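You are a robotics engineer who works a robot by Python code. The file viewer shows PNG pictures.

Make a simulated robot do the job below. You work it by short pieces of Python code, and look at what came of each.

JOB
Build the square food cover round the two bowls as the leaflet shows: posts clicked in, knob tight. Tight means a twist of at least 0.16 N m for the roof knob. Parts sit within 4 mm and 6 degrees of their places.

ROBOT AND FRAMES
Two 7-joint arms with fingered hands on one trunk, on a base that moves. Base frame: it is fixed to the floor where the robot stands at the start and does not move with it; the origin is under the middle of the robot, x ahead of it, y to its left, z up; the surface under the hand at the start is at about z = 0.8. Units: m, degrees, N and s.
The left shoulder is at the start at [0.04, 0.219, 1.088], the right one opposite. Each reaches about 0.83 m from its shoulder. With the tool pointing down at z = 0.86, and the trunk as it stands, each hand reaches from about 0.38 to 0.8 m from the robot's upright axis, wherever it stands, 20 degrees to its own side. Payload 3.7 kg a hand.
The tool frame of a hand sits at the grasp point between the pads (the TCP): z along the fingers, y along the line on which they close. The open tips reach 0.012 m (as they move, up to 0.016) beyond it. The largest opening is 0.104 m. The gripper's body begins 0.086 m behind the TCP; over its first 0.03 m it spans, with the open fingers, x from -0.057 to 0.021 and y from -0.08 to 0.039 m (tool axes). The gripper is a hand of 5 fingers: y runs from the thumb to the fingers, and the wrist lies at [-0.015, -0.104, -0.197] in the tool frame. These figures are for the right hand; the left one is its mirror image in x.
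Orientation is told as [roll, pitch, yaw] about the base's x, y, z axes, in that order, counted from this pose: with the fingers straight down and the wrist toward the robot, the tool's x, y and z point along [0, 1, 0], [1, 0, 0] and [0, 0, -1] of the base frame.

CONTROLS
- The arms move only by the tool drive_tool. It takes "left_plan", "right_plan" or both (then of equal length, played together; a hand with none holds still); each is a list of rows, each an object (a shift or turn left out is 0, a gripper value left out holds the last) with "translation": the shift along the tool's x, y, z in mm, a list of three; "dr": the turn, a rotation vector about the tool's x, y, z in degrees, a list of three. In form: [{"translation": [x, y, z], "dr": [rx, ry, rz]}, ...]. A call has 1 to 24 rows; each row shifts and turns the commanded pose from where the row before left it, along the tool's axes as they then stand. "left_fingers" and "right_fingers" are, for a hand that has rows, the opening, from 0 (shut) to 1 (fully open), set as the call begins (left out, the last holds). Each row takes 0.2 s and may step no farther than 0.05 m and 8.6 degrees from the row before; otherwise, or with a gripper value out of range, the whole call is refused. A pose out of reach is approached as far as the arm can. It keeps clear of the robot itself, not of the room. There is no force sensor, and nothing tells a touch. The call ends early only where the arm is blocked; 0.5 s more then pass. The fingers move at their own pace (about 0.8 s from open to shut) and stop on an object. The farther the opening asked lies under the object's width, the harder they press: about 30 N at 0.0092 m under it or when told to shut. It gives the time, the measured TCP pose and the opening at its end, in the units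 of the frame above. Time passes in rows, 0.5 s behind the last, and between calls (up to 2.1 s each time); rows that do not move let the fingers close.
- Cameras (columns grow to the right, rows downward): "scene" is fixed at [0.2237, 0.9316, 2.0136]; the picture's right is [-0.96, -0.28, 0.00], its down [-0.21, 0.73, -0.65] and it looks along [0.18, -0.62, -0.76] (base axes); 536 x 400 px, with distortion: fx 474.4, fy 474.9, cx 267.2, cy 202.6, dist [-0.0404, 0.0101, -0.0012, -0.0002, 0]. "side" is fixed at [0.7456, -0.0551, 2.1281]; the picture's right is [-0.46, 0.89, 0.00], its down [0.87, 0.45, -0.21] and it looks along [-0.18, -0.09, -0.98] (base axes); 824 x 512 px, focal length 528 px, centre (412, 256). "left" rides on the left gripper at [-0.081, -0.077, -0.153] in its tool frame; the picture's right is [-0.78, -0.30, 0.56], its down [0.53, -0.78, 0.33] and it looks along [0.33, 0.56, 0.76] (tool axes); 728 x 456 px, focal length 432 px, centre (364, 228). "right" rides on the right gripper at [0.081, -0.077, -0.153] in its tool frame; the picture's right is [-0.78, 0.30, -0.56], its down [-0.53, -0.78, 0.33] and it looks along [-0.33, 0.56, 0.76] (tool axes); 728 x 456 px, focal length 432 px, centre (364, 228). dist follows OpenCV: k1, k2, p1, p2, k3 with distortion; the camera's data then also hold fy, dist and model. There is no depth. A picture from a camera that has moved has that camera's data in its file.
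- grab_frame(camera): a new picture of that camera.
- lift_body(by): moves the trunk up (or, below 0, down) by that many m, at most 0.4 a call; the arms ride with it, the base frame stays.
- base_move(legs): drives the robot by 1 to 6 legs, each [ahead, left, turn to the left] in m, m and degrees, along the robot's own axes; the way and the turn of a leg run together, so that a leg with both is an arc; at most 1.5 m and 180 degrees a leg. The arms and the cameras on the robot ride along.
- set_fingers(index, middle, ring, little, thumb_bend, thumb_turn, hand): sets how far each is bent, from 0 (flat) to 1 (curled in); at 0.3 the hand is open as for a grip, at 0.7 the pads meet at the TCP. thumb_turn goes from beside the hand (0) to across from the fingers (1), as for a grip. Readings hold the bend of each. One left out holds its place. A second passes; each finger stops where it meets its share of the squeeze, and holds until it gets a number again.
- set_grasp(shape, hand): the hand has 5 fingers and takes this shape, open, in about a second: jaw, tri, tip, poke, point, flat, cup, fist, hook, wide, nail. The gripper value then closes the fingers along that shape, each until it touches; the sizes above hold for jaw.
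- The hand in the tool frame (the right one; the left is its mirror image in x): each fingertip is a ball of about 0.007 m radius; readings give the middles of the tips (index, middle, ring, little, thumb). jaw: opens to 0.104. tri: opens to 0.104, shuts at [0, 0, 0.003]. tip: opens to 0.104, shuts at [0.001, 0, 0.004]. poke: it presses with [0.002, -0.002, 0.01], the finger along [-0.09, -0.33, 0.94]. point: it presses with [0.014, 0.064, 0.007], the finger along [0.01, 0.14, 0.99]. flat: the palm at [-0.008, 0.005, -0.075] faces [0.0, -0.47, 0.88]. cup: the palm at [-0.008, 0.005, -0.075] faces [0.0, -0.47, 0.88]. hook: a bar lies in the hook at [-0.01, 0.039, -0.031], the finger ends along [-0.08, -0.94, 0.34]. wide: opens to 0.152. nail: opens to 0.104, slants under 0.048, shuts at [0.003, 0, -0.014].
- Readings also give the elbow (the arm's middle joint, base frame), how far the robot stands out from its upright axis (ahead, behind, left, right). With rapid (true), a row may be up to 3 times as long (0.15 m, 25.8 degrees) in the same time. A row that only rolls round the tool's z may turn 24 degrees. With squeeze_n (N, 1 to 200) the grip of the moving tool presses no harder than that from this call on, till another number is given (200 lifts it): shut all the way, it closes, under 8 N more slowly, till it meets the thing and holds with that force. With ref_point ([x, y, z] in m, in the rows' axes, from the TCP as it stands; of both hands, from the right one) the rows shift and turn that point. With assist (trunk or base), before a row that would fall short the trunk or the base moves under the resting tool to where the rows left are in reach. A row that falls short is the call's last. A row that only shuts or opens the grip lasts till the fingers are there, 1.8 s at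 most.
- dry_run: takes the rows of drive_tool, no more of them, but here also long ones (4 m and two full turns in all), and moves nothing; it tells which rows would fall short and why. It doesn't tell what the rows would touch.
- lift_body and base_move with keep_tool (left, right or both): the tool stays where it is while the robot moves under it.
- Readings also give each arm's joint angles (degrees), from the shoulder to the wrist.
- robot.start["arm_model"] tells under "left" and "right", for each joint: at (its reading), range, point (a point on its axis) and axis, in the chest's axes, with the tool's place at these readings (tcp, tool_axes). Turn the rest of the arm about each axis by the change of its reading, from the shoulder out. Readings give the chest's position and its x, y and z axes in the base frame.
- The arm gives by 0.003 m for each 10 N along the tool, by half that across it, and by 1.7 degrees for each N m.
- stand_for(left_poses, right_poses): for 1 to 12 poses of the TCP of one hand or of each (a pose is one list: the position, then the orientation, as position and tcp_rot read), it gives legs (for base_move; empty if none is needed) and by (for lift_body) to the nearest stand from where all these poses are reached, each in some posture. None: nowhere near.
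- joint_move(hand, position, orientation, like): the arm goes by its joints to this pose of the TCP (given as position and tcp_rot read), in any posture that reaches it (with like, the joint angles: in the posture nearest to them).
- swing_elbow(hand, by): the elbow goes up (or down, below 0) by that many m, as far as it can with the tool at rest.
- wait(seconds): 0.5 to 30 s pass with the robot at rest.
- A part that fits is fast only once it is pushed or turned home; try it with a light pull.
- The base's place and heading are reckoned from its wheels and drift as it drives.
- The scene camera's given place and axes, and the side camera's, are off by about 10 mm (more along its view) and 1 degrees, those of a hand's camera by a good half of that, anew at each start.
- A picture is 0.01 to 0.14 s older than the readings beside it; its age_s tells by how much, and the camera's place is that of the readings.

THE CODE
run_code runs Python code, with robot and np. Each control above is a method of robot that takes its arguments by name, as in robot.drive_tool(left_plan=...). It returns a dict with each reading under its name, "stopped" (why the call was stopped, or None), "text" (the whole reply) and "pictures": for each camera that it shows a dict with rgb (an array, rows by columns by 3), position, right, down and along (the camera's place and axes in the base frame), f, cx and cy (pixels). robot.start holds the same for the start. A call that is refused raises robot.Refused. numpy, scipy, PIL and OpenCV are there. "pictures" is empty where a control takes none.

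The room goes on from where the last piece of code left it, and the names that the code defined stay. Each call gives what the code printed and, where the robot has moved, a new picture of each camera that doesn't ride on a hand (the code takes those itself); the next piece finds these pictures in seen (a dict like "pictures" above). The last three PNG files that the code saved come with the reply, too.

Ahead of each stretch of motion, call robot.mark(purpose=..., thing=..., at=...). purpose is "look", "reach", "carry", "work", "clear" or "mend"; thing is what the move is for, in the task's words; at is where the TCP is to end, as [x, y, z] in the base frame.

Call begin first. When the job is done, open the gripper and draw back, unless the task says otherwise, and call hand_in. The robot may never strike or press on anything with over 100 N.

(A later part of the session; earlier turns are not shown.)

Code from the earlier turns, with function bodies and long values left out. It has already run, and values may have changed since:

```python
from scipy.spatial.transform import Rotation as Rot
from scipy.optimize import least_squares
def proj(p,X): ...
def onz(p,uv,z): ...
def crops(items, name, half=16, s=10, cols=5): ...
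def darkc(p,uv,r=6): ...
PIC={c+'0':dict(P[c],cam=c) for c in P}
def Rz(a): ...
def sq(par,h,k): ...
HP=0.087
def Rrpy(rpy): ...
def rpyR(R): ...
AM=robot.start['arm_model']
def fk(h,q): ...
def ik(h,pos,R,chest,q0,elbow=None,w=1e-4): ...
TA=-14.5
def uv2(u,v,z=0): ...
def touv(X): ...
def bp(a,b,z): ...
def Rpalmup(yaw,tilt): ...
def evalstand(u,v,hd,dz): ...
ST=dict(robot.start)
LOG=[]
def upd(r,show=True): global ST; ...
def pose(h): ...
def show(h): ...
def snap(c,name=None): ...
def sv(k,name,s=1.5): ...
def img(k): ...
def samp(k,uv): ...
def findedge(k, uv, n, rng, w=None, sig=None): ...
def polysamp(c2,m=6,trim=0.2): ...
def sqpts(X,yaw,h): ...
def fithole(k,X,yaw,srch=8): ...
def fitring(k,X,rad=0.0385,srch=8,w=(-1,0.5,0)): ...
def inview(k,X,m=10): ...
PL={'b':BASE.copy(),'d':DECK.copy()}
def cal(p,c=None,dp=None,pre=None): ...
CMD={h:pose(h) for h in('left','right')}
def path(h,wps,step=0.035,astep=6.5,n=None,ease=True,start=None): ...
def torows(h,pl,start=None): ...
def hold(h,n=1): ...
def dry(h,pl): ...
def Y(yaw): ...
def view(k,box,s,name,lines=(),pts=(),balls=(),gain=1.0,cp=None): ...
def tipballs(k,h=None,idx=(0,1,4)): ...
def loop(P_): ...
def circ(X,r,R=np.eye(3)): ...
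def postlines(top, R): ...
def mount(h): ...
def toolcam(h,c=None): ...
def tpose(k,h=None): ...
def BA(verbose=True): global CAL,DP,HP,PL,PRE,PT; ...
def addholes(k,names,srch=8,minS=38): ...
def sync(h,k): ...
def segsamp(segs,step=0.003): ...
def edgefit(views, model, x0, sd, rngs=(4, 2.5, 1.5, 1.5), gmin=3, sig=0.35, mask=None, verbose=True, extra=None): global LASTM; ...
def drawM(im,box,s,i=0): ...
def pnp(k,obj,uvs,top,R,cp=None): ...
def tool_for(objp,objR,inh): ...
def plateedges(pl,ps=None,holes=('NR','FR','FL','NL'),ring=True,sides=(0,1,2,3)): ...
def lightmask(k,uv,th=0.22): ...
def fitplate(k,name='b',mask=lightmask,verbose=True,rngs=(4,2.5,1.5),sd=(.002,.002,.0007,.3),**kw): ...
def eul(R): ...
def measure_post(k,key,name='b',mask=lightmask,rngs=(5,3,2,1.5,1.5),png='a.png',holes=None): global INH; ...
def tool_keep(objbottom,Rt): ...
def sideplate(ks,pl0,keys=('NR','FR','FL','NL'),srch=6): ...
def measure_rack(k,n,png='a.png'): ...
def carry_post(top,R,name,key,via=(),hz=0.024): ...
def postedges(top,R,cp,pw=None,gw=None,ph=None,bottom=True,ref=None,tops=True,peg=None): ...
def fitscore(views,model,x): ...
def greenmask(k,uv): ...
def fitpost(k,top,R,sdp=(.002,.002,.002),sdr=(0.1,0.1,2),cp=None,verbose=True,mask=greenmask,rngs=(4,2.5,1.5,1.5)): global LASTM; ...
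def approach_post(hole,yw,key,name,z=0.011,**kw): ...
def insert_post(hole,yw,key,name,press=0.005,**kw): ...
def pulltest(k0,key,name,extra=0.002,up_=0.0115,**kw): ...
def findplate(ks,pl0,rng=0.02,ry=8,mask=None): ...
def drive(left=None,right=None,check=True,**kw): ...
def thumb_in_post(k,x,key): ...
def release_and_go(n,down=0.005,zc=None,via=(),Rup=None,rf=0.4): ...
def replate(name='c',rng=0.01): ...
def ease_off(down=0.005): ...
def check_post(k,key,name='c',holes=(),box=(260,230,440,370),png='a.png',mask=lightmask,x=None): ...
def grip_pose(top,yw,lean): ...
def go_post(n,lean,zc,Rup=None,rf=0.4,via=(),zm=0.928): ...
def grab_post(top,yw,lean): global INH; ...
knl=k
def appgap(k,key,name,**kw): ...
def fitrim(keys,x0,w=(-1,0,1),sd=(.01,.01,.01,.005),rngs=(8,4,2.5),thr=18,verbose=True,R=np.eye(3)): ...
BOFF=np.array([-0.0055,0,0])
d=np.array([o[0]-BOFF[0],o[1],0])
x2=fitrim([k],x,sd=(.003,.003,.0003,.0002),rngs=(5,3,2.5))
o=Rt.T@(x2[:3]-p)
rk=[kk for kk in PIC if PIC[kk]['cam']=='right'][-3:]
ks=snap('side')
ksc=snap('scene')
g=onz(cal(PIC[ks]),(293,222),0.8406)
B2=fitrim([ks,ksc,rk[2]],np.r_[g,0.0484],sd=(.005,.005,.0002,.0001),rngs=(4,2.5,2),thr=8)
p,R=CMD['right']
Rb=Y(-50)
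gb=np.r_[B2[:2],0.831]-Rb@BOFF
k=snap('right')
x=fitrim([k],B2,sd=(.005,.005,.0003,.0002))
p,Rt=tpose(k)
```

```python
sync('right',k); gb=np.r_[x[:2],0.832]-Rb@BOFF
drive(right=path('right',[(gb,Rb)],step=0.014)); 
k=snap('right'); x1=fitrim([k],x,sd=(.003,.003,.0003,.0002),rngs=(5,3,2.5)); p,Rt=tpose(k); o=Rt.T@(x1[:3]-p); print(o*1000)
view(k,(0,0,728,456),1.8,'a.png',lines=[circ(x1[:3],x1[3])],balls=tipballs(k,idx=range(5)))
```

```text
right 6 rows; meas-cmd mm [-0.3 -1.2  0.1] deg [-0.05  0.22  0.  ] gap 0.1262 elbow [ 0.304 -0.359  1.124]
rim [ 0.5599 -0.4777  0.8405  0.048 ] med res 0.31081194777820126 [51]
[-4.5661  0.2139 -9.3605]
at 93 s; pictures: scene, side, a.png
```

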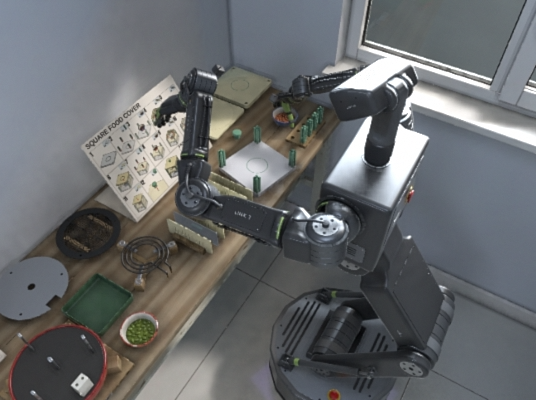

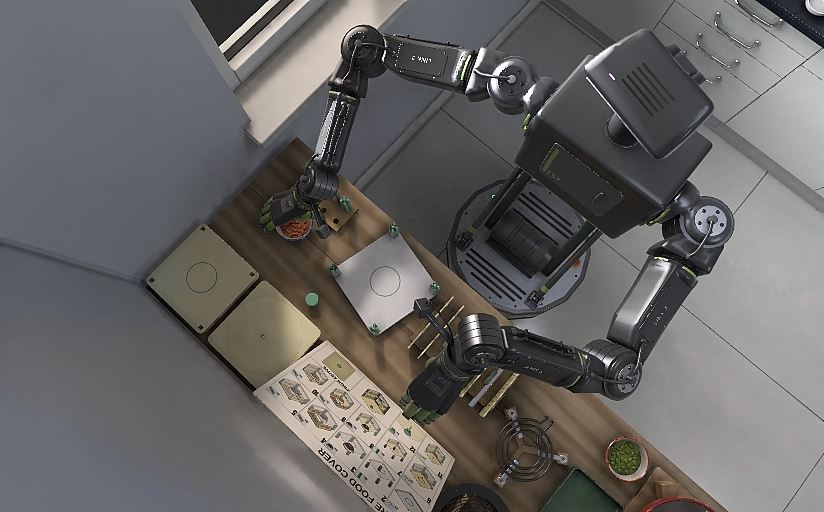

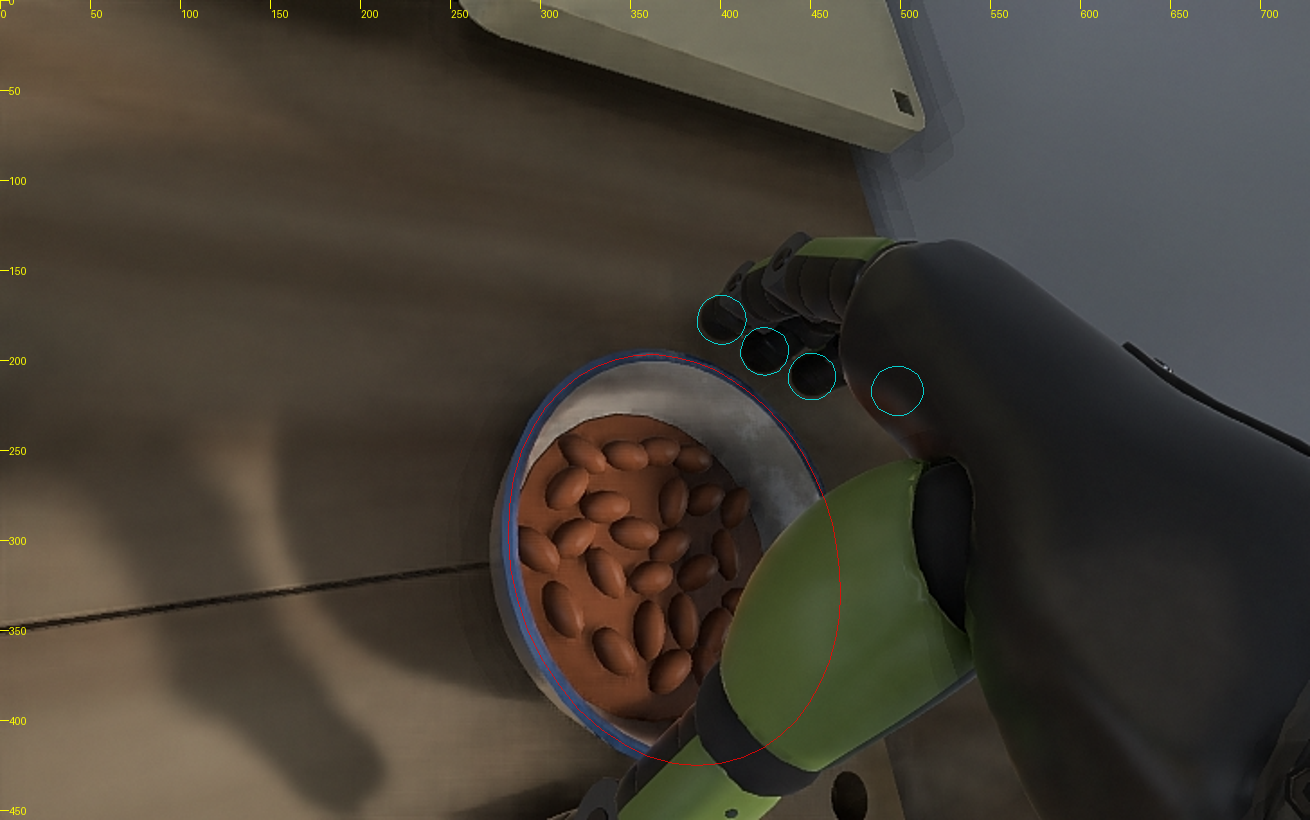

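```python
def fitrim5(k,c0,R0_,rad=0.0483,w=(-1,0,1),thr=14,rngs=(6,4,2.5,2.5),sd=(.003,.003,.003,3,3)):
    a=np.linspace(0,2*np.pi,120,endpoint=False); E=np.c_[np.cos(a),np.sin(a),0*a]*rad; w=np.array(w,float); cp=cal(PIC[k]); x=np.zeros(5)
    g=lambda x:(c0+x[:3],Rot.from_rotvec(np.radians([x[3],x[4],0])).as_matrix()@R0_)
    f=lambda x:g(x)[0]+E@g(x)[1].T
    for rg in rngs:
        U=proj(cp,f(x)); T=np.roll(U,-1,0)-np.roll(U,1,0); N=np.c_[T[:,1],-T[:,0]]; N/=np.linalg.norm(N,axis=1)[:,None]
        t=np.arange(-rg-1.5,rg+1.51,0.25); V=samp(k,U[:,None]+t[None,:,None]*N[:,None])@w
        m=np.clip(V-(0.6*V.max(1)+0.4*V.min(1))[:,None],0,None)+1e-9; d=(m*t).sum(1)/m.sum(1); H,W=img(k).shape[:2]
        ok=(V.max(1)>thr)&(V.max(1)-V.min(1)>thr*0.7)&(U[:,0]>3)&(U[:,0]<W-3)&(U[:,1]>3)&(U[:,1]<H-3); M=U+d[:,None]*N
        s=least_squares(lambda x:np.r_[x/sd,((proj(cp,f(x))-M)*N).sum(1)[ok]/0.6],x,loss='soft_l1',x_scale=sd); x=s.x
    print('  rim5 n',ok.sum(),'med',np.median(np.abs(s.fun[5:])).round(2)*0.6,'sd',np.sqrt(np.diag(np.linalg.inv(s.jac.T@s.jac))).round(4)); return g(x)
cb,Rbw=fitrim5(k,x1[:3],np.eye(3)); print('on table',cb,eul(Rbw))
CMD['right']=(p,Rt)
drive(right=[(p+Rt@[0.0007,0,0],Rt)]*3,rf=0.55,squeeze_n=14); show('right')
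k=snap('right'); cb2,Rb2=fitrim5(k,cb,Rbw); print('gripped',cb2,eul(Rb2))
p,Rt=tpose(k); INB=(Rt.T@(cb2-p),Rt.T@Rb2); CMD['right']=(p,Rt)
robot.mark(purpose='carry',thing='blue bowl',at=list(PL['c'][:3]+[0,0,0.028]))
drive(right=path('right',[(p+[0,0,0.03],Rt)],n=3,ease=False)); show('right')
k=snap('right'); p,Rt=tpose(k); cb3,Rb3=fitrim5(k,p+Rt@INB[0],Rt@INB[1]); print('lifted',cb3,eul(Rb3),Rt.T@(cb3-p)*1000,INB[0]*1000)
view(k,(0,0,728,456),1.8,'a.png',lines=[circ(cb3,0.0483,Rb3)],balls=tipballs(k,idx=range(5)),gain=1.3)
```

```text
rim5 n 76 med 0.162 sd [0.0001 0.0003 0.0005 0.2479 0.303 ]
on table [ 0.5596 -0.478   0.8405] [0.34 0.67 0.  ]
right 3 rows; meas-cmd mm [-1.1  0.1  2.4] deg [ 0.02 -0.   -0.03] gap 0.094 elbow [ 0.308 -0.358  1.127]
right t 94.0 pos [ 0.5626 -0.4741  0.8336] uv [ 0.6634 -0.3181  0.8336] rpy [-0.2, 0.2, -50.0] gap 0.094 
   q [71.7, 70.8, -91.7, 92.6, 44.7, -56.9, 76.2] elbow uv [ 0.3079 -0.3582  1.127 ] chest z 1.1679
   bend [0.38, 0.38, 0.41, 0.44, 0.34, 0.98] tips [[5.7, 48.5, 4.4], [-10.7, 49.0, 4.1], [-27.3, 46.6, 0.3], [-43.1, 44.1, -12.2], [-0.1, -57.5, 2.0]]
  rim5 n 69 med 0.276 sd [0.0001 0.0002 0.0003 0.184  0.273 ]
gripped [ 0.5571 -0.4753  0.8418] [-0.1   0.06 -0.  ]
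right 3 rows; meas-cmd mm [-0.   0.5  0.8] deg [-0.04 -0.15  0.12] gap 0.0932 elbow [ 0.303 -0.367  1.138]
right t 95.1 pos [ 0.5631 -0.4735  0.8625] uv [ 0.6637 -0.3174  0.8625] rpy [-0.2, 0.1, -50.0] gap 0.0932 
   q [74.1, 72.5, -89.7, 95.1, 47.1, -60.5, 73.5] elbow uv [ 0.3034 -0.367   1.1376] chest z 1.1679
   bend [0.38, 0.38, 0.41, 0.44, 0.31, 0.98] tips [[6.9, 48.0, 4.2], [-10.7, 49.0, 4.1], [-27.3, 46.6, 0.3], [-42.7, 43.3, -13.3], [-0.1, -57.5, 2.0]]
  rim5 n 71 med 0.23399999999999999 sd [0.0001 0.0002 0.0002 0.1753 0.2538]
lifted [ 0.5575 -0.4746  0.8717] [-0.12 -1.44  0.18] [-5.4462 -2.6341 -9.3739] [ -5.5204  -2.9358 -10.0872]
at 95 s; pictures: scene, side, a.png
```

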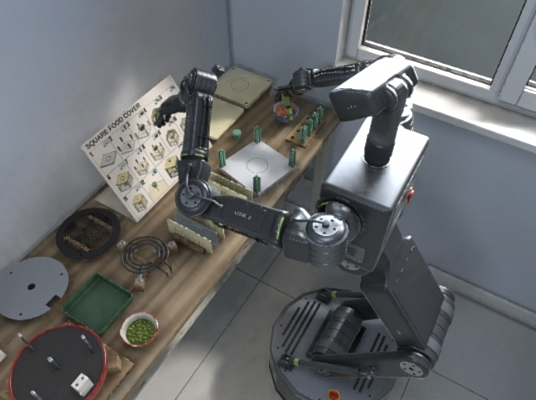

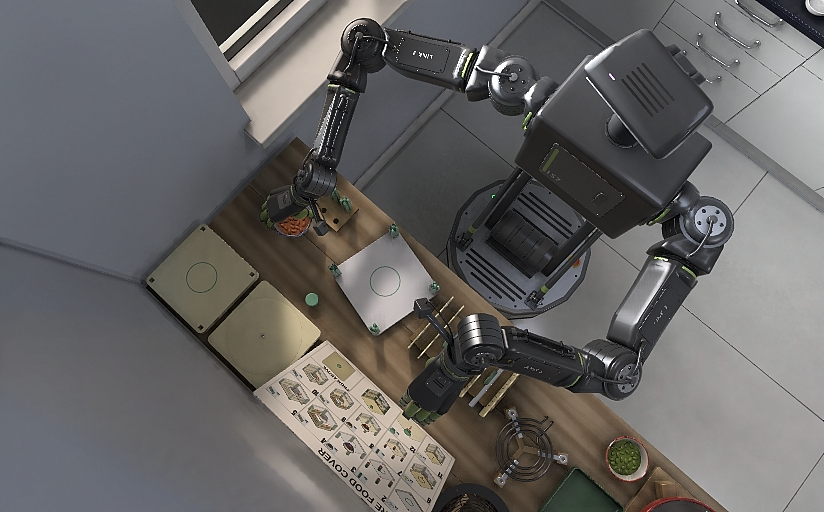

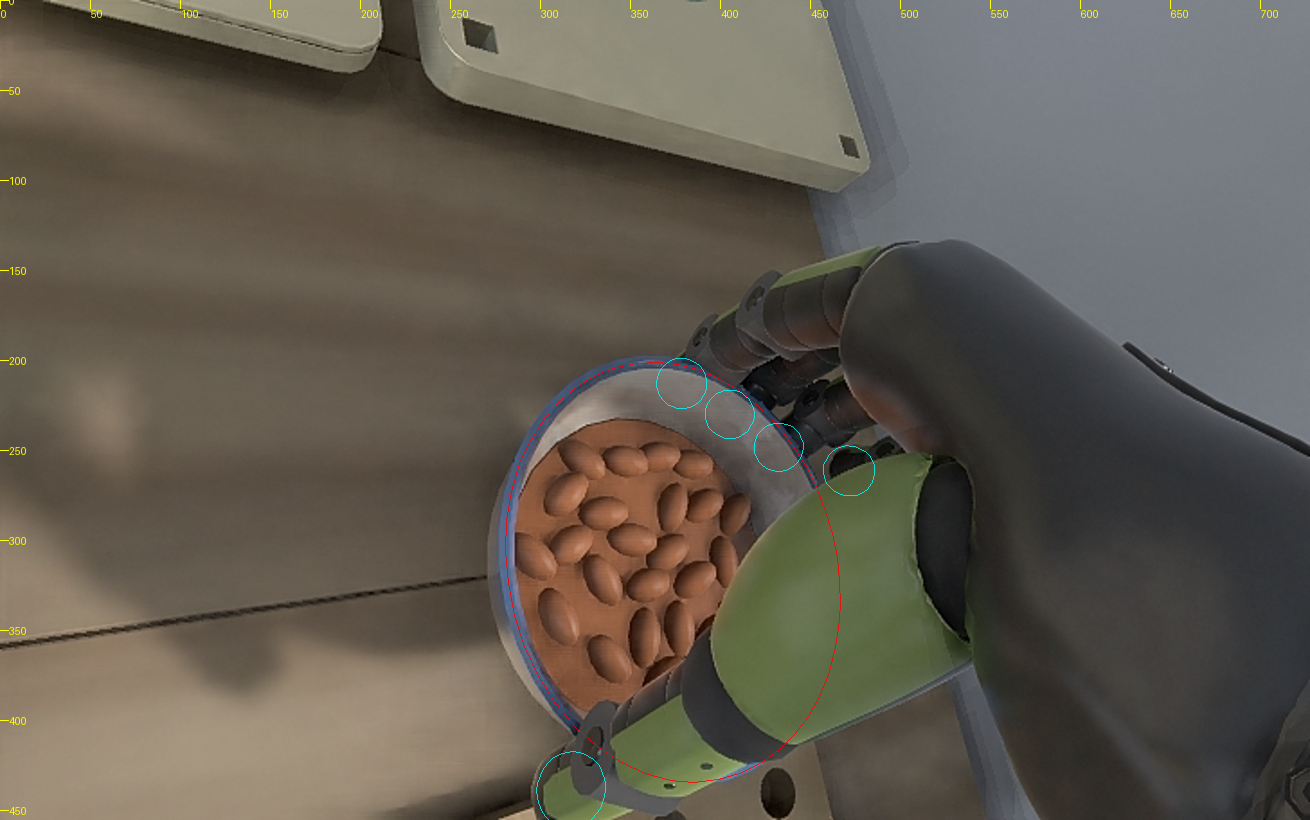

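```python
# plate thickness from an earlier close picture
xk=fitplate(knl,'c',holes=('NL',),verbose=False)
def botedges(t):
    X,D=plateedges(xk,holes=(),sides=(1,2)); return X-[0,0,t[0]],D
for t0 in(0.014,0.017): print(edgefit([(knl,cal(PIC[knl]))],lambda t,k,cp:botedges(t),[t0],[0.004],rngs=(3,2,1.5))[0])
INB=(Rt.T@(cb3-p),Rt.T@Rb3); CMD['right']=(p,Rt)
pc=PL['c'][:3].copy(); Rg=Rz(21.3)@Rb3; Rg=Rz(eul(Rg)[2])
w=[tool_for(cb3+[0,0,0.06],Rz(2),INB),tool_for(0.5*(cb3+pc)*[1,1,0]+[0,0,0.957],Rz(11),INB),tool_for(np.r_[pc[:2],0.945]+0.08*(cb3-pc)*[1,1,0],Rg,INB),tool_for(np.r_[pc[:2],0.872],Rg,INB)]
drive(right=path('right',w,step=0.028)); show('right')
k=snap('right'); p,Rt=tpose(k); cb4,Rb4=fitrim5(k,p+Rt@INB[0],Rt@INB[1]); xk=fitplate(k,'c',holes=()); print('bowl-centre',(cb4-xk[:3])*1000,eul(Rb4))
im=view(k,(0,0,728,456),1.8,None,lines=[circ(cb4,0.0483,Rb4)],gain=1.1); drawM(im,(0,0),1.8).save('a.png')
```

```text
fit: n 72 used 72 inl 63 medres px 0.35
[0.0162]
  fit: n 72 used 72 inl 63 medres px 0.35
[0.0162]
right 15 rows; meas-cmd mm [-1.5 -0.8 -0.3] deg [ 0.1   0.02 -0.05] gap 0.0891 elbow [ 0.4   -0.298  1.106]
right t 98.6 pos [ 0.5915 -0.2017  0.8622] uv [ 0.6232 -0.0472  0.8622] rpy [-1.1, 1.2, -28.7] gap 0.0891 
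   q [71.7, 50.0, -90.1, 117.4, 36.7, -81.3, 88.0] elbow uv [ 0.4001 -0.2983  1.1065] chest z 1.1746
   bend [0.39, 0.38, 0.41, 0.44, 0.33, 0.98] tips [[6.0, 48.7, 2.9], [-10.7, 49.0, 4.1], [-27.3, 46.2, 0.3], [-42.7, 43.3, -13.3], [-0.5, -57.7, 2.8]]
  rim5 n 76 med 0.20400000000000001 sd [0.0001 0.0001 0.0002 0.2104 0.21  ]
  fit: n 144 used 56 inl 55 medres px 0.06
  plate [1.3 0.6 0.2] -28.75
bowl-centre [-2.0135 -1.7588 51.0552] [-0.7  -1.03 21.15]
at 99 s; pictures: scene, side, a.png
```

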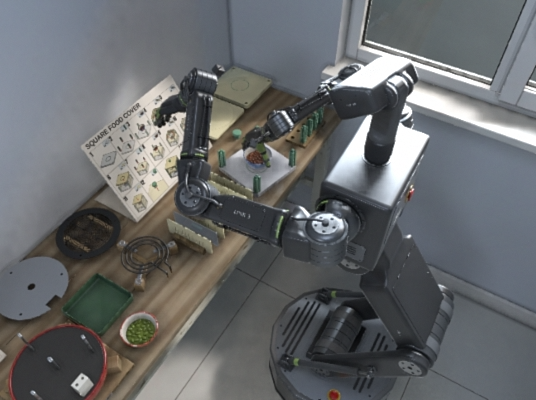

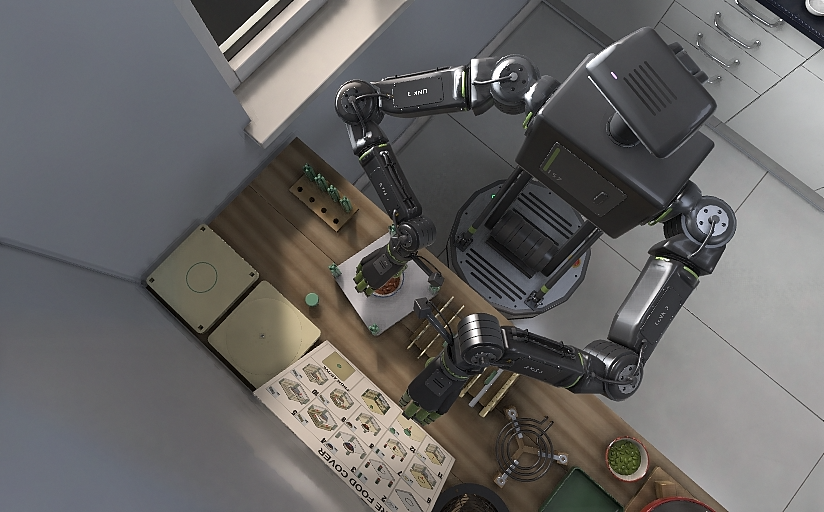

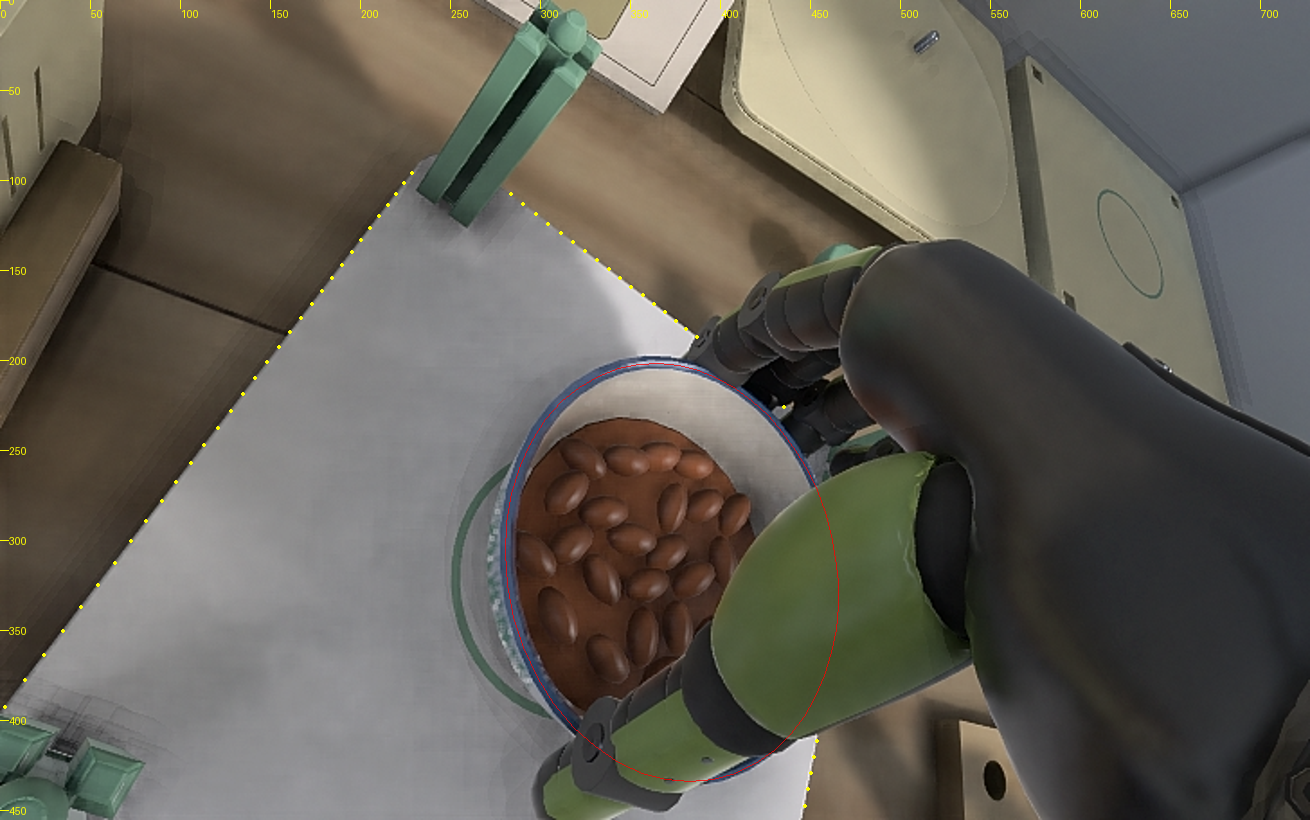

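```python
TZ=0.8038; BH=0.0368
INB=(Rt.T@(cb4-p),Rt.T@Rb4); CMD['right']=(p,Rt); Rg=Rz(eul(Rb4)[2])
drive(right=[tool_for(xk[:3]+[0,0,BH+z],Rg,INB) for z in (0.010,0.005,0.0015,-0.001)]); c0=CMD['right']
k=snap('right'); p,Rt=tpose(k); cb5,Rb5=fitrim5(k,p+Rt@INB[0],Rt@INB[1]); xk=fitplate(k,'c',holes=()); print('bowl-centre',(cb5-xk[:3])*1000,eul(Rb5),'lag',(p-c0[0])*1000)
if np.linalg.norm((cb5-xk[:3])[:2])<0.0018 and (cb5-xk[:3])[2]<BH+0.002:
    robot.mark(purpose='clear',thing='blue bowl',at=list(p+[0,0,0.09]))
    drive(right=hold('right',2),rf=0.80); show('right')
    k=snap('right'); x=fitrim([k],np.r_[xk[:2],xk[2]+BH,0.0483],sd=(.003,.003,.0005,.0002),rngs=(5,3,2.5)); xk=fitplate(k,'c',holes=()); print('released bowl-centre',(x[:3]-xk[:3])*1000)
sv(k,'a.png')
```

```text
right 4 rows; meas-cmd mm [ 0.3 -0.7  2.9] deg [ 0.08 -0.17  0.09] gap 0.0928 elbow [ 0.399 -0.292  1.1  ]
  rim5 n 72 med 0.186 sd [0.0001 0.0001 0.0002 0.2138 0.2204]
  fit: n 144 used 56 inl 56 medres px 0.06
  plate [-0.6  0.1 -0.7] -28.63
bowl-centre [ 1.1057 -0.1495 41.1528] [ 0.1   1.11 21.26] lag [-0.9739 -0.7381  3.1093]
at 100 s; pictures: scene, side, a.png
```

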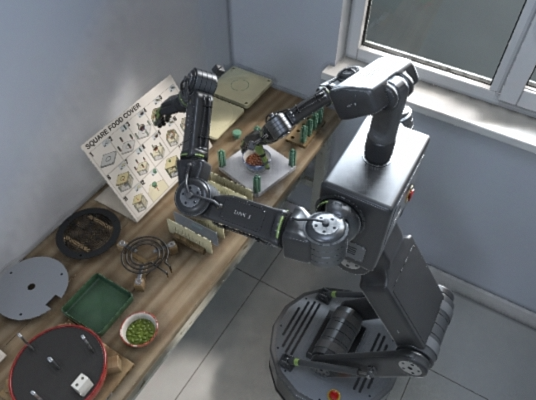

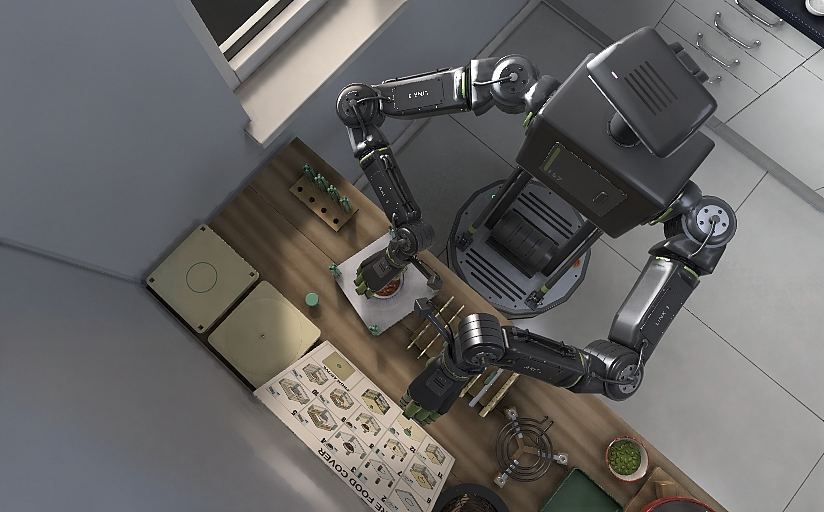

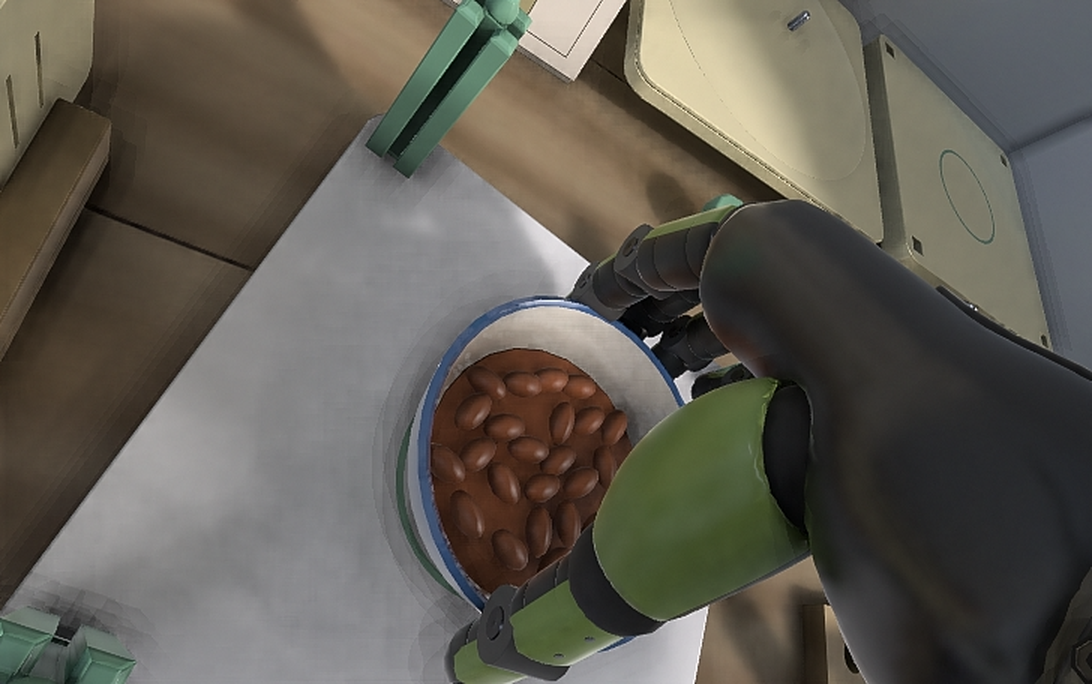

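```python
import inspect, time
ks=snap('side'); kr=snap('right'); kc=snap('scene')
sv(ks,'a.png',1.6); sv(kr,'b.png',1.6); sv(kc,'c.png',2)
show('right'); show('left'); print(CMD['right'][0], PL)
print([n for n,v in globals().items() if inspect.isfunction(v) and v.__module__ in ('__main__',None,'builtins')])
```

```text
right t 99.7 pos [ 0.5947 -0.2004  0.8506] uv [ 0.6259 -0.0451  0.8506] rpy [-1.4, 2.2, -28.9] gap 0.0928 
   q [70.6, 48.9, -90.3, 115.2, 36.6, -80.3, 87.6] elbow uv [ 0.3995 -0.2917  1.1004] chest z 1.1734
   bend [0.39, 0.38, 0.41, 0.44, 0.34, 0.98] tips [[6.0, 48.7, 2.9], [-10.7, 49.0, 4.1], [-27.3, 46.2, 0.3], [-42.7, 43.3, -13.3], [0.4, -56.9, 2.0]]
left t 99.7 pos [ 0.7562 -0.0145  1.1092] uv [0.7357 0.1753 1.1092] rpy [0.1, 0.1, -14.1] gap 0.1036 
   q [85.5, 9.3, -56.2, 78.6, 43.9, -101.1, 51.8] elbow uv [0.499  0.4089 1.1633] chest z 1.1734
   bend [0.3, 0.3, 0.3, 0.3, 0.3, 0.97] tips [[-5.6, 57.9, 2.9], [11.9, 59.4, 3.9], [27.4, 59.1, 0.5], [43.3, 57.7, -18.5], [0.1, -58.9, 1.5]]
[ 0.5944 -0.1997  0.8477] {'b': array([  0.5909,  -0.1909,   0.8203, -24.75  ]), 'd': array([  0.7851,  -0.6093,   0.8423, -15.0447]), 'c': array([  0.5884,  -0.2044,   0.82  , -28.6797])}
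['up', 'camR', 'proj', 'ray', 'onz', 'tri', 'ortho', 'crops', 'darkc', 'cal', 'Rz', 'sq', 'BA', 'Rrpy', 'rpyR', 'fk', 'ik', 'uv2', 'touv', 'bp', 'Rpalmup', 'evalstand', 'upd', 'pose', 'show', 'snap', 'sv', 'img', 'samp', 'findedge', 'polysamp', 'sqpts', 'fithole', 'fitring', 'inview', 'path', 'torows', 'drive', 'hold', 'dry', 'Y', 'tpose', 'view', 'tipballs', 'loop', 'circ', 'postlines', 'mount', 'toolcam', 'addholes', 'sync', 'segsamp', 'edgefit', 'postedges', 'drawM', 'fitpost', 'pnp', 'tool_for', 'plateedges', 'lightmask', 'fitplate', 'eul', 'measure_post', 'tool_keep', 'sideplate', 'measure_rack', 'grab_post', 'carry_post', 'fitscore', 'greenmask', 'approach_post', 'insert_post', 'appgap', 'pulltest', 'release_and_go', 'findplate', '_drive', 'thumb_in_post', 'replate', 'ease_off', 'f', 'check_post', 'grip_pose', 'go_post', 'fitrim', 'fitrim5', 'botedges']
at 100 s; pictures: a.png, b.png, c.png
```

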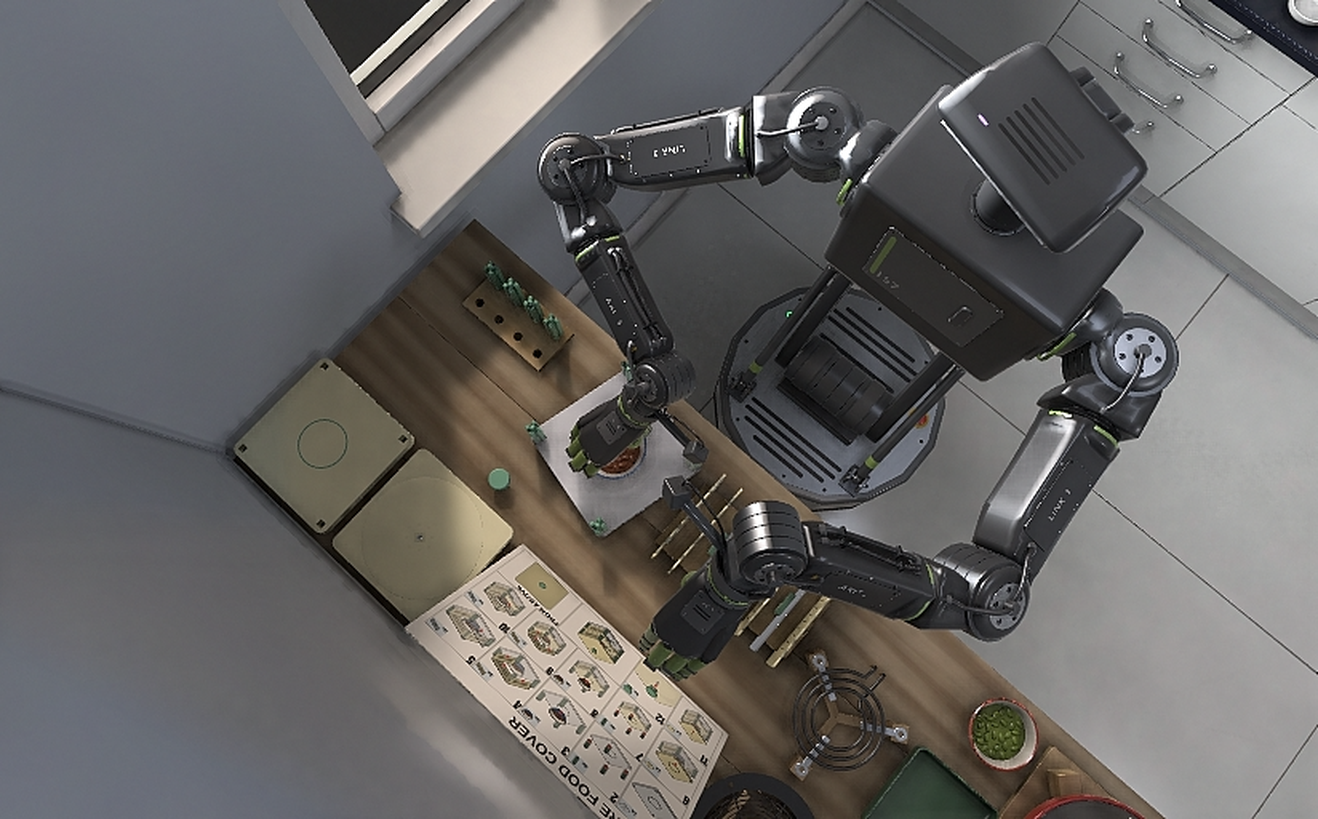

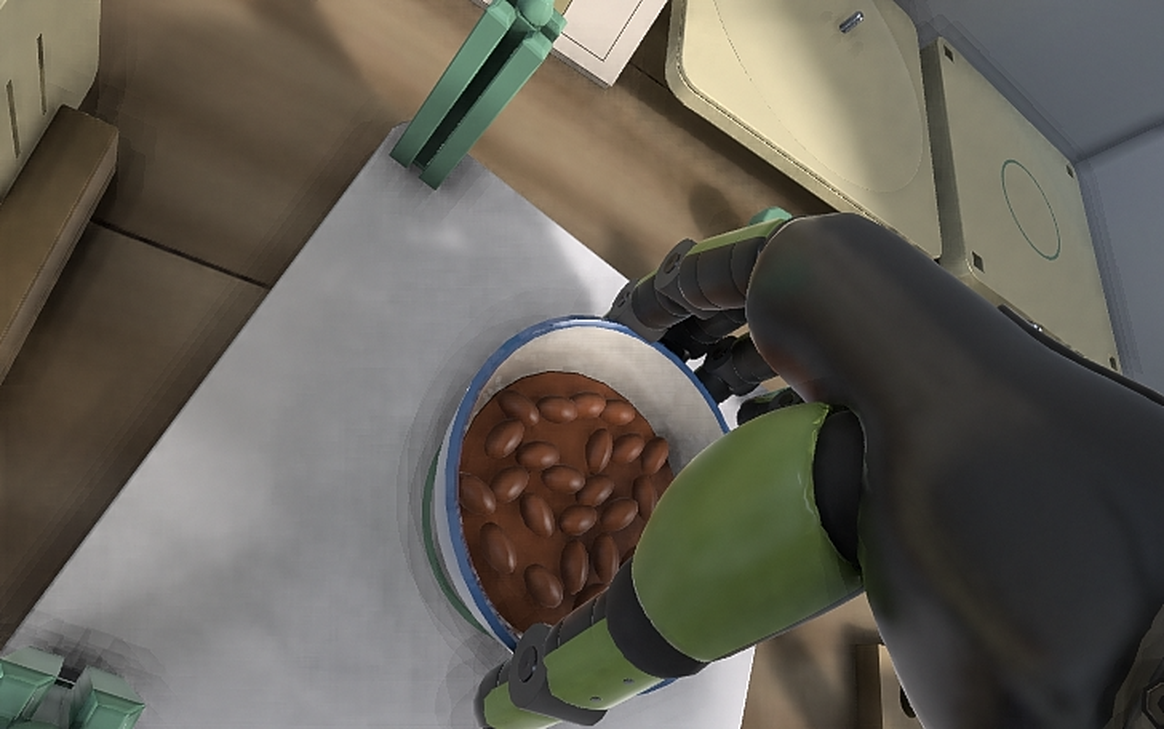

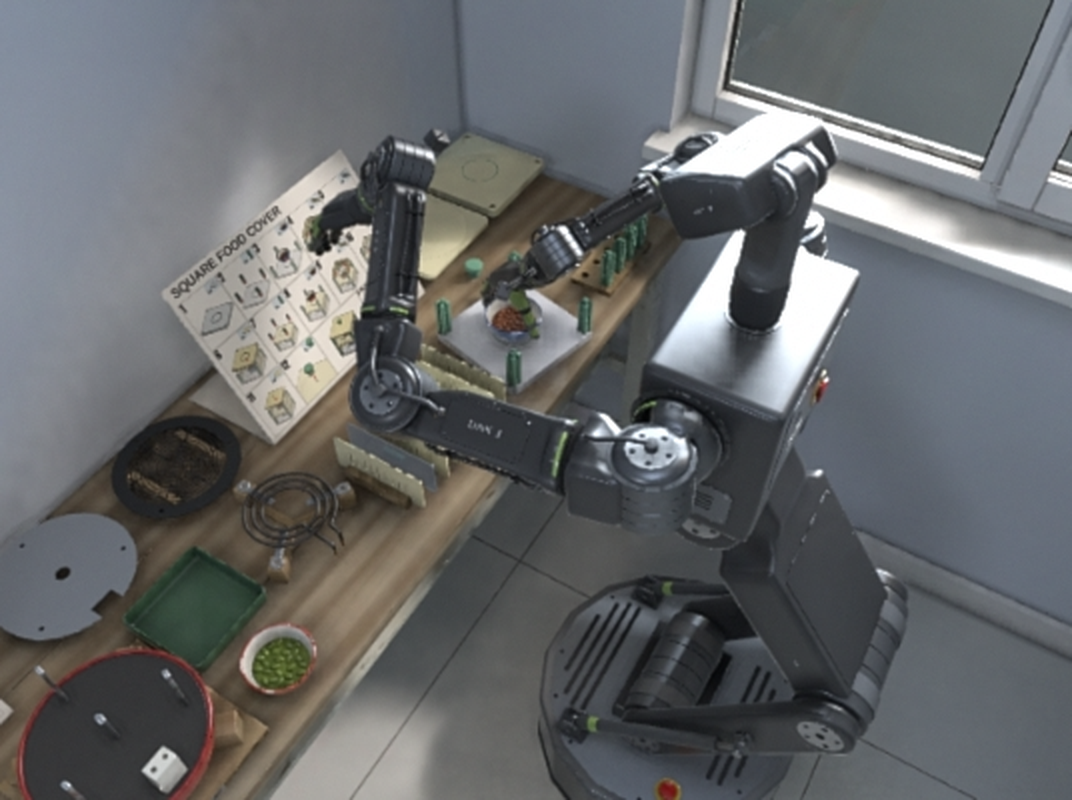

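```python
x=fitplate(kr,'c',holes=())
p,R=tpose(kr)
c,Rb=fitrim5(kr,p+R@INB[0],R@INB[1])
print((c-x[:3])*1000,eul(Rb))
view(kr,(150,120,520,456),3,'a.png',lines=[circ(c,0.0483,Rb),(circ(x[:3],0.0385),(255,255,0,200))])
```

```text
  fit: n 144 used 56 inl 56 medres px 0.06
  plate [-0.6  0.1 -0.7] -28.63
  rim5 n 72 med 0.192 sd [0.0001 0.0001 0.0002 0.2162 0.2222]
[ 1.1117 -0.1648 41.1367] [ 0.08  1.14 21.26]
at 100 s; pictures: a.png
```

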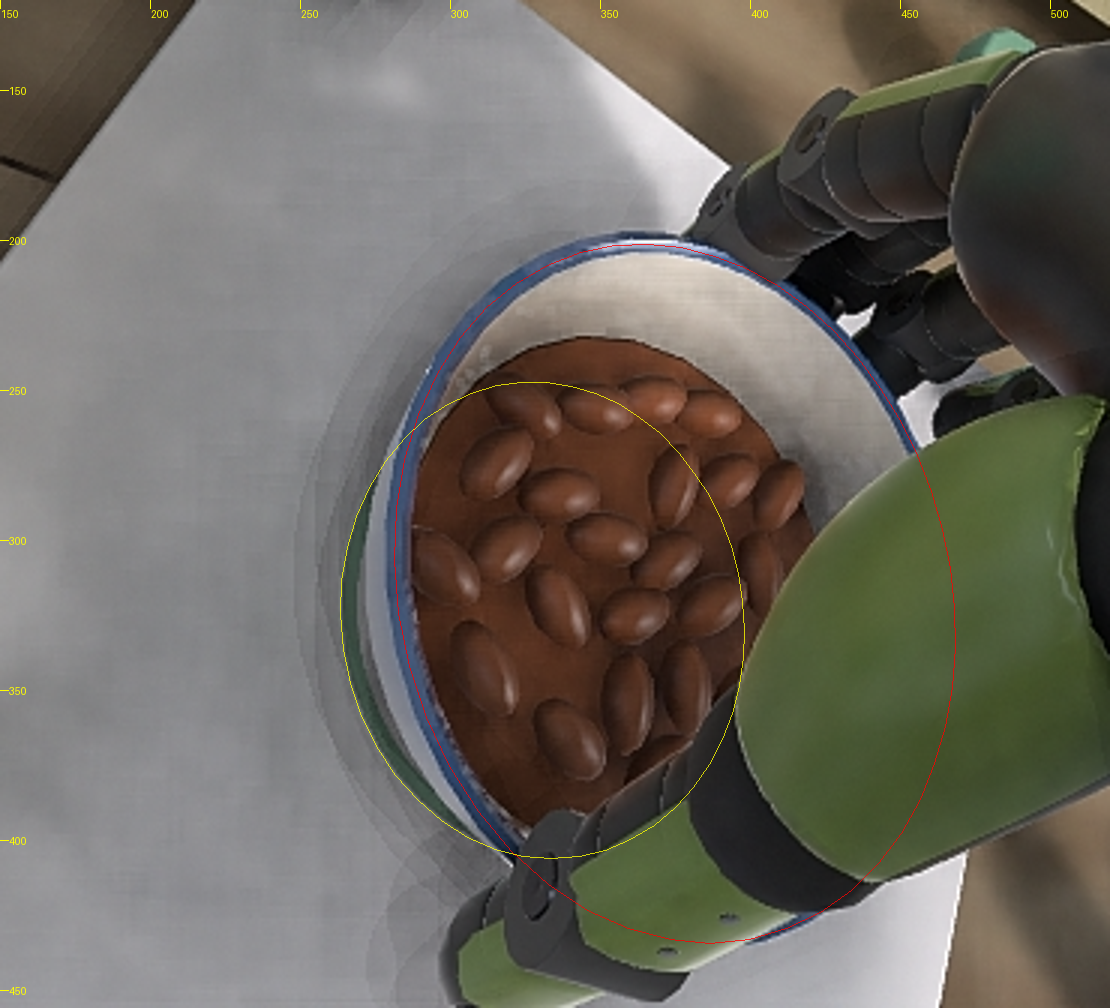

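```python
print({h:AM[h]['range'] for h in AM})
print([k for k in ST.keys()])
def chest(): 
    return (np.array(ST['chest position']),np.array(ST['chest axes']).T if 'chest axes' in ST else Rz(-14.1))
print({k:v for k,v in ST.items() if 'chest' in k})
```

```text
{'left': [[-66.0, 170.0], [-23.0, 147.0], [-147.0, 147.0], [2.0, 144.0], [-164.0, 164.0], [-115.0, 115.0], [-172.0, 172.0]], 'right': [[-66.0, 170.0], [-23.0, 147.0], [-147.0, 147.0], [2.0, 144.0], [-164.0, 164.0], [-115.0, 115.0], [-172.0, 172.0]]}
['stopped', 'text', 'clock', 'left_position', 'left_tcp_rot', 'left_finger_gap', 'left_shape', 'left_bend', 'left_fingertips', 'left_joint angles', 'left_elbow', 'right_position', 'right_tcp_rot', 'right_finger_gap', 'right_shape', 'right_bend', 'right_fingertips', 'right_joint angles', 'right_elbow', 'trunk travel left (down, up)', 'robot x, y, heading', 'stands out', 'chest position', 'chest axes', 'pictures', 'arm_model', 'taken', "right joints allow a turn about the tool's z of", 'right hand out of reach, approached as far as the arm can']
{'chest position': [0.1821, 0.1085, 1.1734], 'chest axes': [[0.9702, -0.2423, -0.0021], [0.2423, 0.9702, 0.0008], [0.0019, -0.0013, 1.0]]}
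at 100 s; pictures: none, as the robot has not moved
```

```python
def chest(dz=0,stand=None):
    if stand is not None: return (uv2(stand[0],stand[1],1.1734+dz),Rz(stand[2]))
    return (np.array(ST['chest position'])+[0,0,dz],Rz(ST['robot x, y, heading'][2]))
def evalp(h,p,R,name='',ch=None,q0=None,verbose=True):
    ch=ch or chest(); rg=np.array(AM[h]['range']); q0=np.array(ST[h+'_joint angles']) if q0 is None else q0
    q,e,pts=ik(h,p,R,ch,q0)
    # maximise margin
    cp,cR=ch; pos=cR.T@(np.array(p)-cp); Rl=cR.T@R; mid=rg.mean(1); half=(rg[:,1]-rg[:,0])/2
    def f(q):
        pp,Rq,_=fk(h,q); m=np.minimum(q-rg[:,0],rg[:,1]-q)
        return np.r_[pp-pos,0.2*Rot.from_matrix(Rq@Rl.T).as_rotvec(),2e-4*np.clip(35-m,0,None)**2/100]
    s=least_squares(f,np.clip(q,rg[:,0]+1.1,rg[:,1]-1.1),bounds=(rg[:,0]+1,rg[:,1]-1),max_nfev=80); q=s.x; e=np.linalg.norm(s.fun[:6]); pts=fk(h,q)[2]@cR.T+cp
    m=np.minimum(q-rg[:,0],rg[:,1]-q)
    if verbose: print(f'{h:5} {name:10} e={e*1000:5.1f} margin {m.min():4.0f} (J{m.argmin()+1})',np.round(q).astype(int),'elbow',np.round(touv(pts[3]),2),'wrist',np.round(touv(pts[5]),2))
    return q,e,m.min()
pc=PL['c']; 
def side_c(s,z): return np.r_[pc[:2],z]+Rz(pc[3])@np.array({'L':[0,HP,0],'R':[0,-HP,0],'B':[HP,0,0],'F':[-HP,0,0]}[s])
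for h,sg in(('right',1),('left',-1)):
    for i in (0,2,4,7):
        for z in (0.86,0.94): evalp(h,uv2(0.63,0.104+0.033*i,z),Y(TA+90*sg),f'rack{i} {z}')
    for s in 'LRBF':
        for z in (0.873,0.96,1.05): evalp(h,side_c(s,z),Y(pc[3]+(90*sg if s in 'LR' else 0)),f'{s} {z}')
```

```text
right rack0 0.86 e=  0.0 margin   51 (J3) [ 79  33 -96  85 109 -50 -48] elbow [ 0.46 -0.22  1.12] wrist [ 0.64 -0.    1.06]
right rack0 0.94 e=  0.0 margin   51 (J6) [ 78  34 -80  89 103 -64 -40] elbow [ 0.46 -0.23  1.12] wrist [ 0.64 -0.    1.14]
right rack2 0.86 e=  0.0 margin   46 (J2) [ 73  23 -87  81  98 -54 -40] elbow [ 0.48 -0.17  1.09] wrist [0.64 0.07 1.06]
right rack2 0.94 e=  0.0 margin   47 (J2) [ 79  24 -80  85  99 -62 -34] elbow [ 0.48 -0.18  1.12] wrist [0.64 0.07 1.14]
right rack4 0.86 e=  0.0 margin   36 (J2) [ 70  13 -80  74  90 -58 -36] elbow [ 0.48 -0.11  1.07] wrist [0.64 0.13 1.06]
right rack4 0.94 e=  0.0 margin   37 (J2) [ 78  14 -79  78  95 -63 -30] elbow [ 0.5  -0.12  1.11] wrist [0.64 0.13 1.14]
right rack7 0.86 e=  0.0 margin   18 (J2) [ 76  -5 -90  56  98 -51 -36] elbow [ 0.49 -0.02  1.1 ] wrist [0.64 0.23 1.06]
right rack7 0.94 e=  0.0 margin   20 (J2) [ 85  -3 -90  61 104 -55 -31] elbow [ 0.5  -0.03  1.15] wrist [0.64 0.23 1.14]
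right L 0.873    e=  0.0 margin   52 (J4) [ 77  45 -90  92 102 -49 -37] elbow [ 0.42 -0.27  1.12] wrist [ 0.63 -0.07  1.07]
right L 0.96     e=  0.0 margin   49 (J4) [ 78  45 -77  95 100 -63 -31] elbow [ 0.42 -0.28  1.13] wrist [ 0.63 -0.07  1.16]
right L 1.05     e=  0.0 margin   39 (J6) [ 82  43 -66  93 102 -76 -26] elbow [ 0.43 -0.27  1.15] wrist [ 0.63 -0.07  1.25]
right R 0.873    e=  0.0 margin   47 (J5) [ 74  68 -89  93 117 -56 -63] elbow [ 0.33 -0.35  1.14] wrist [ 0.59 -0.24  1.07]
right R 0.96     e=  0.0 margin   46 (J5) [ 84  70 -85  97 118 -66 -55] elbow [ 0.32 -0.36  1.16] wrist [ 0.59 -0.24  1.16]
right R 1.05     e=  0.0 margin   35 (J6) [ 85  68 -70  95 117 -80 -47] elbow [ 0.33 -0.35  1.17] wrist [ 0.59 -0.24  1.25]
right B 0.873    e=  0.0 margin   44 (J6) [ 74  47 -88 100  42 -71  77] elbow [ 0.41 -0.28  1.11] wrist [ 0.6  -0.06  1.07]
right B 0.96     e=  0.0 margin   35 (J6) [ 81  48 -81 103  50 -80  71] elbow [ 0.41 -0.29  1.14] wrist [ 0.6  -0.06  1.16]
right B 1.05     e=  0.0 margin   34 (J6) [102  48 -93 101  65 -81  70] elbow [ 0.41 -0.29  1.22] wrist [ 0.6  -0.06  1.25]
right F 0.873    e=  0.0 margin    8 (J4) [  89   50 -115  136   35  -84  111] elbow [ 0.41 -0.3   1.16] wrist [ 0.43 -0.02  1.07]
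right F 0.96     e=  0.1 margin    4 (J4) [ 109   51 -115  140   54  -84  108] elbow [ 0.4  -0.3   1.24] wrist [ 0.43 -0.02  1.16]
right F 1.05     e=  0.1 margin    6 (J4) [ 129   51 -114  138   74  -83  101] elbow [ 0.36 -0.3   1.3 ] wrist [ 0.43 -0.02  1.25]
left  rack0 0.86 e=  0.0 margin   36 (J2) [ 57  13 -60  77  76 -72 -39] elbow [0.45 0.43 1.01] wrist [0.64 0.21 1.06]
left  rack0 0.94 e=  0.0 margin   35 (J6) [ 63  12 -55  81  78 -80 -33] elbow [0.47 0.42 1.04] wrist [0.64 0.21 1.14]
left  rack2 0.86 e=  0.0 margin   40 (J6) [ 54  21 -56  83  79 -75 -44] elbow [0.44 0.47 1.01] wrist [0.64 0.27 1.06]
left  rack2 0.94 e=  0.0 margin   35 (J6) [ 63  22 -55  87  84 -80 -37] elbow [0.46 0.48 1.05] wrist [0.64 0.27 1.14]
left  rack4 0.86 e=  0.0 margin   37 (J6) [ 51  29 -51  86  83 -78 -49] elbow [0.41 0.51 1.01] wrist [0.64 0.34 1.06]
left  rack4 0.94 e=  0.0 margin   34 (J6) [ 62  32 -55  90  91 -81 -42] elbow [0.44 0.53 1.05] wrist [0.64 0.34 1.14]
left  rack7 0.86 e=  0.0 margin   38 (J6) [ 52  42 -53  85  94 -77 -61] elbow [0.39 0.58 1.03] wrist [0.64 0.44 1.06]
left  rack7 0.94 e=  0.0 margin   34 (J6) [ 64  46 -57  88 101 -81 -54] elbow [0.4  0.59 1.08] wrist [0.64 0.44 1.14]
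left  L 0.873    e=  0.0 margin   23 (J2) [ 76   0 -86  54 108 -63 -59] elbow [0.49 0.35 1.1 ] wrist [0.68 0.13 1.07]
left  L 0.96     e=  0.0 margin   25 (J2) [ 85   2 -85  59 112 -68 -53] elbow [0.5  0.36 1.15] wrist [0.68 0.13 1.16]
left  L 1.05     e=  0.0 margin   24 (J2) [ 97   1 -87  56 122 -72 -52] elbow [0.5  0.36 1.21] wrist [0.68 0.13 1.25]
left  R 0.873    e= 23.2 margin    1 (J2) [ 76 -22 -90  40 106 -53 -53] elbow [0.46 0.24 1.1 ] wrist [ 0.62 -0.01  1.07]
left  R 0.96     e= 18.7 margin    1 (J2) [ 87 -22 -90  41 114 -58 -48] elbow [0.47 0.24 1.16] wrist [ 0.62 -0.01  1.15]
left  R 1.05     e= 20.5 margin    1 (J2) [ 99 -22 -90  41 123 -63 -46] elbow [0.47 0.24 1.22] wrist [ 0.62 -0.01  1.24]
left  B 0.873    e=  8.8 margin    1 (J2) [ 76 -22 -90  43  45 -61  61] elbow [0.46 0.24 1.1 ] wrist [ 0.6  -0.02  1.07]
left  B 0.96     e=  4.8 margin    1 (J2) [ 87 -22 -90  46  56 -67  60] elbow [0.47 0.24 1.16] wrist [ 0.6  -0.03  1.16]
left  B 1.05     e=  6.6 margin    1 (J2) [100 -22 -90  45  69 -70  57] elbow [0.47 0.24 1.22] wrist [ 0.6  -0.02  1.24]
left  F 0.873    e=  0.0 margin   13 (J2) [ 71 -10 -93  92  34 -89  87] elbow [0.48 0.3  1.07] wrist [0.44 0.01 1.07]
left  F 0.96     e=  0.0 margin   13 (J2) [ 89 -10 -93  95  52 -88  92] elbow [0.5  0.3  1.17] wrist [0.44 0.01 1.16]
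left  F 1.05     e=  0.0 margin   13 (J2) [107 -10 -91  94  70 -85  91] elbow [0.48 0.3  1.26] wrist [0.44 0.01 1.25]
at 100 s; pictures: none, as the robot has not moved
```

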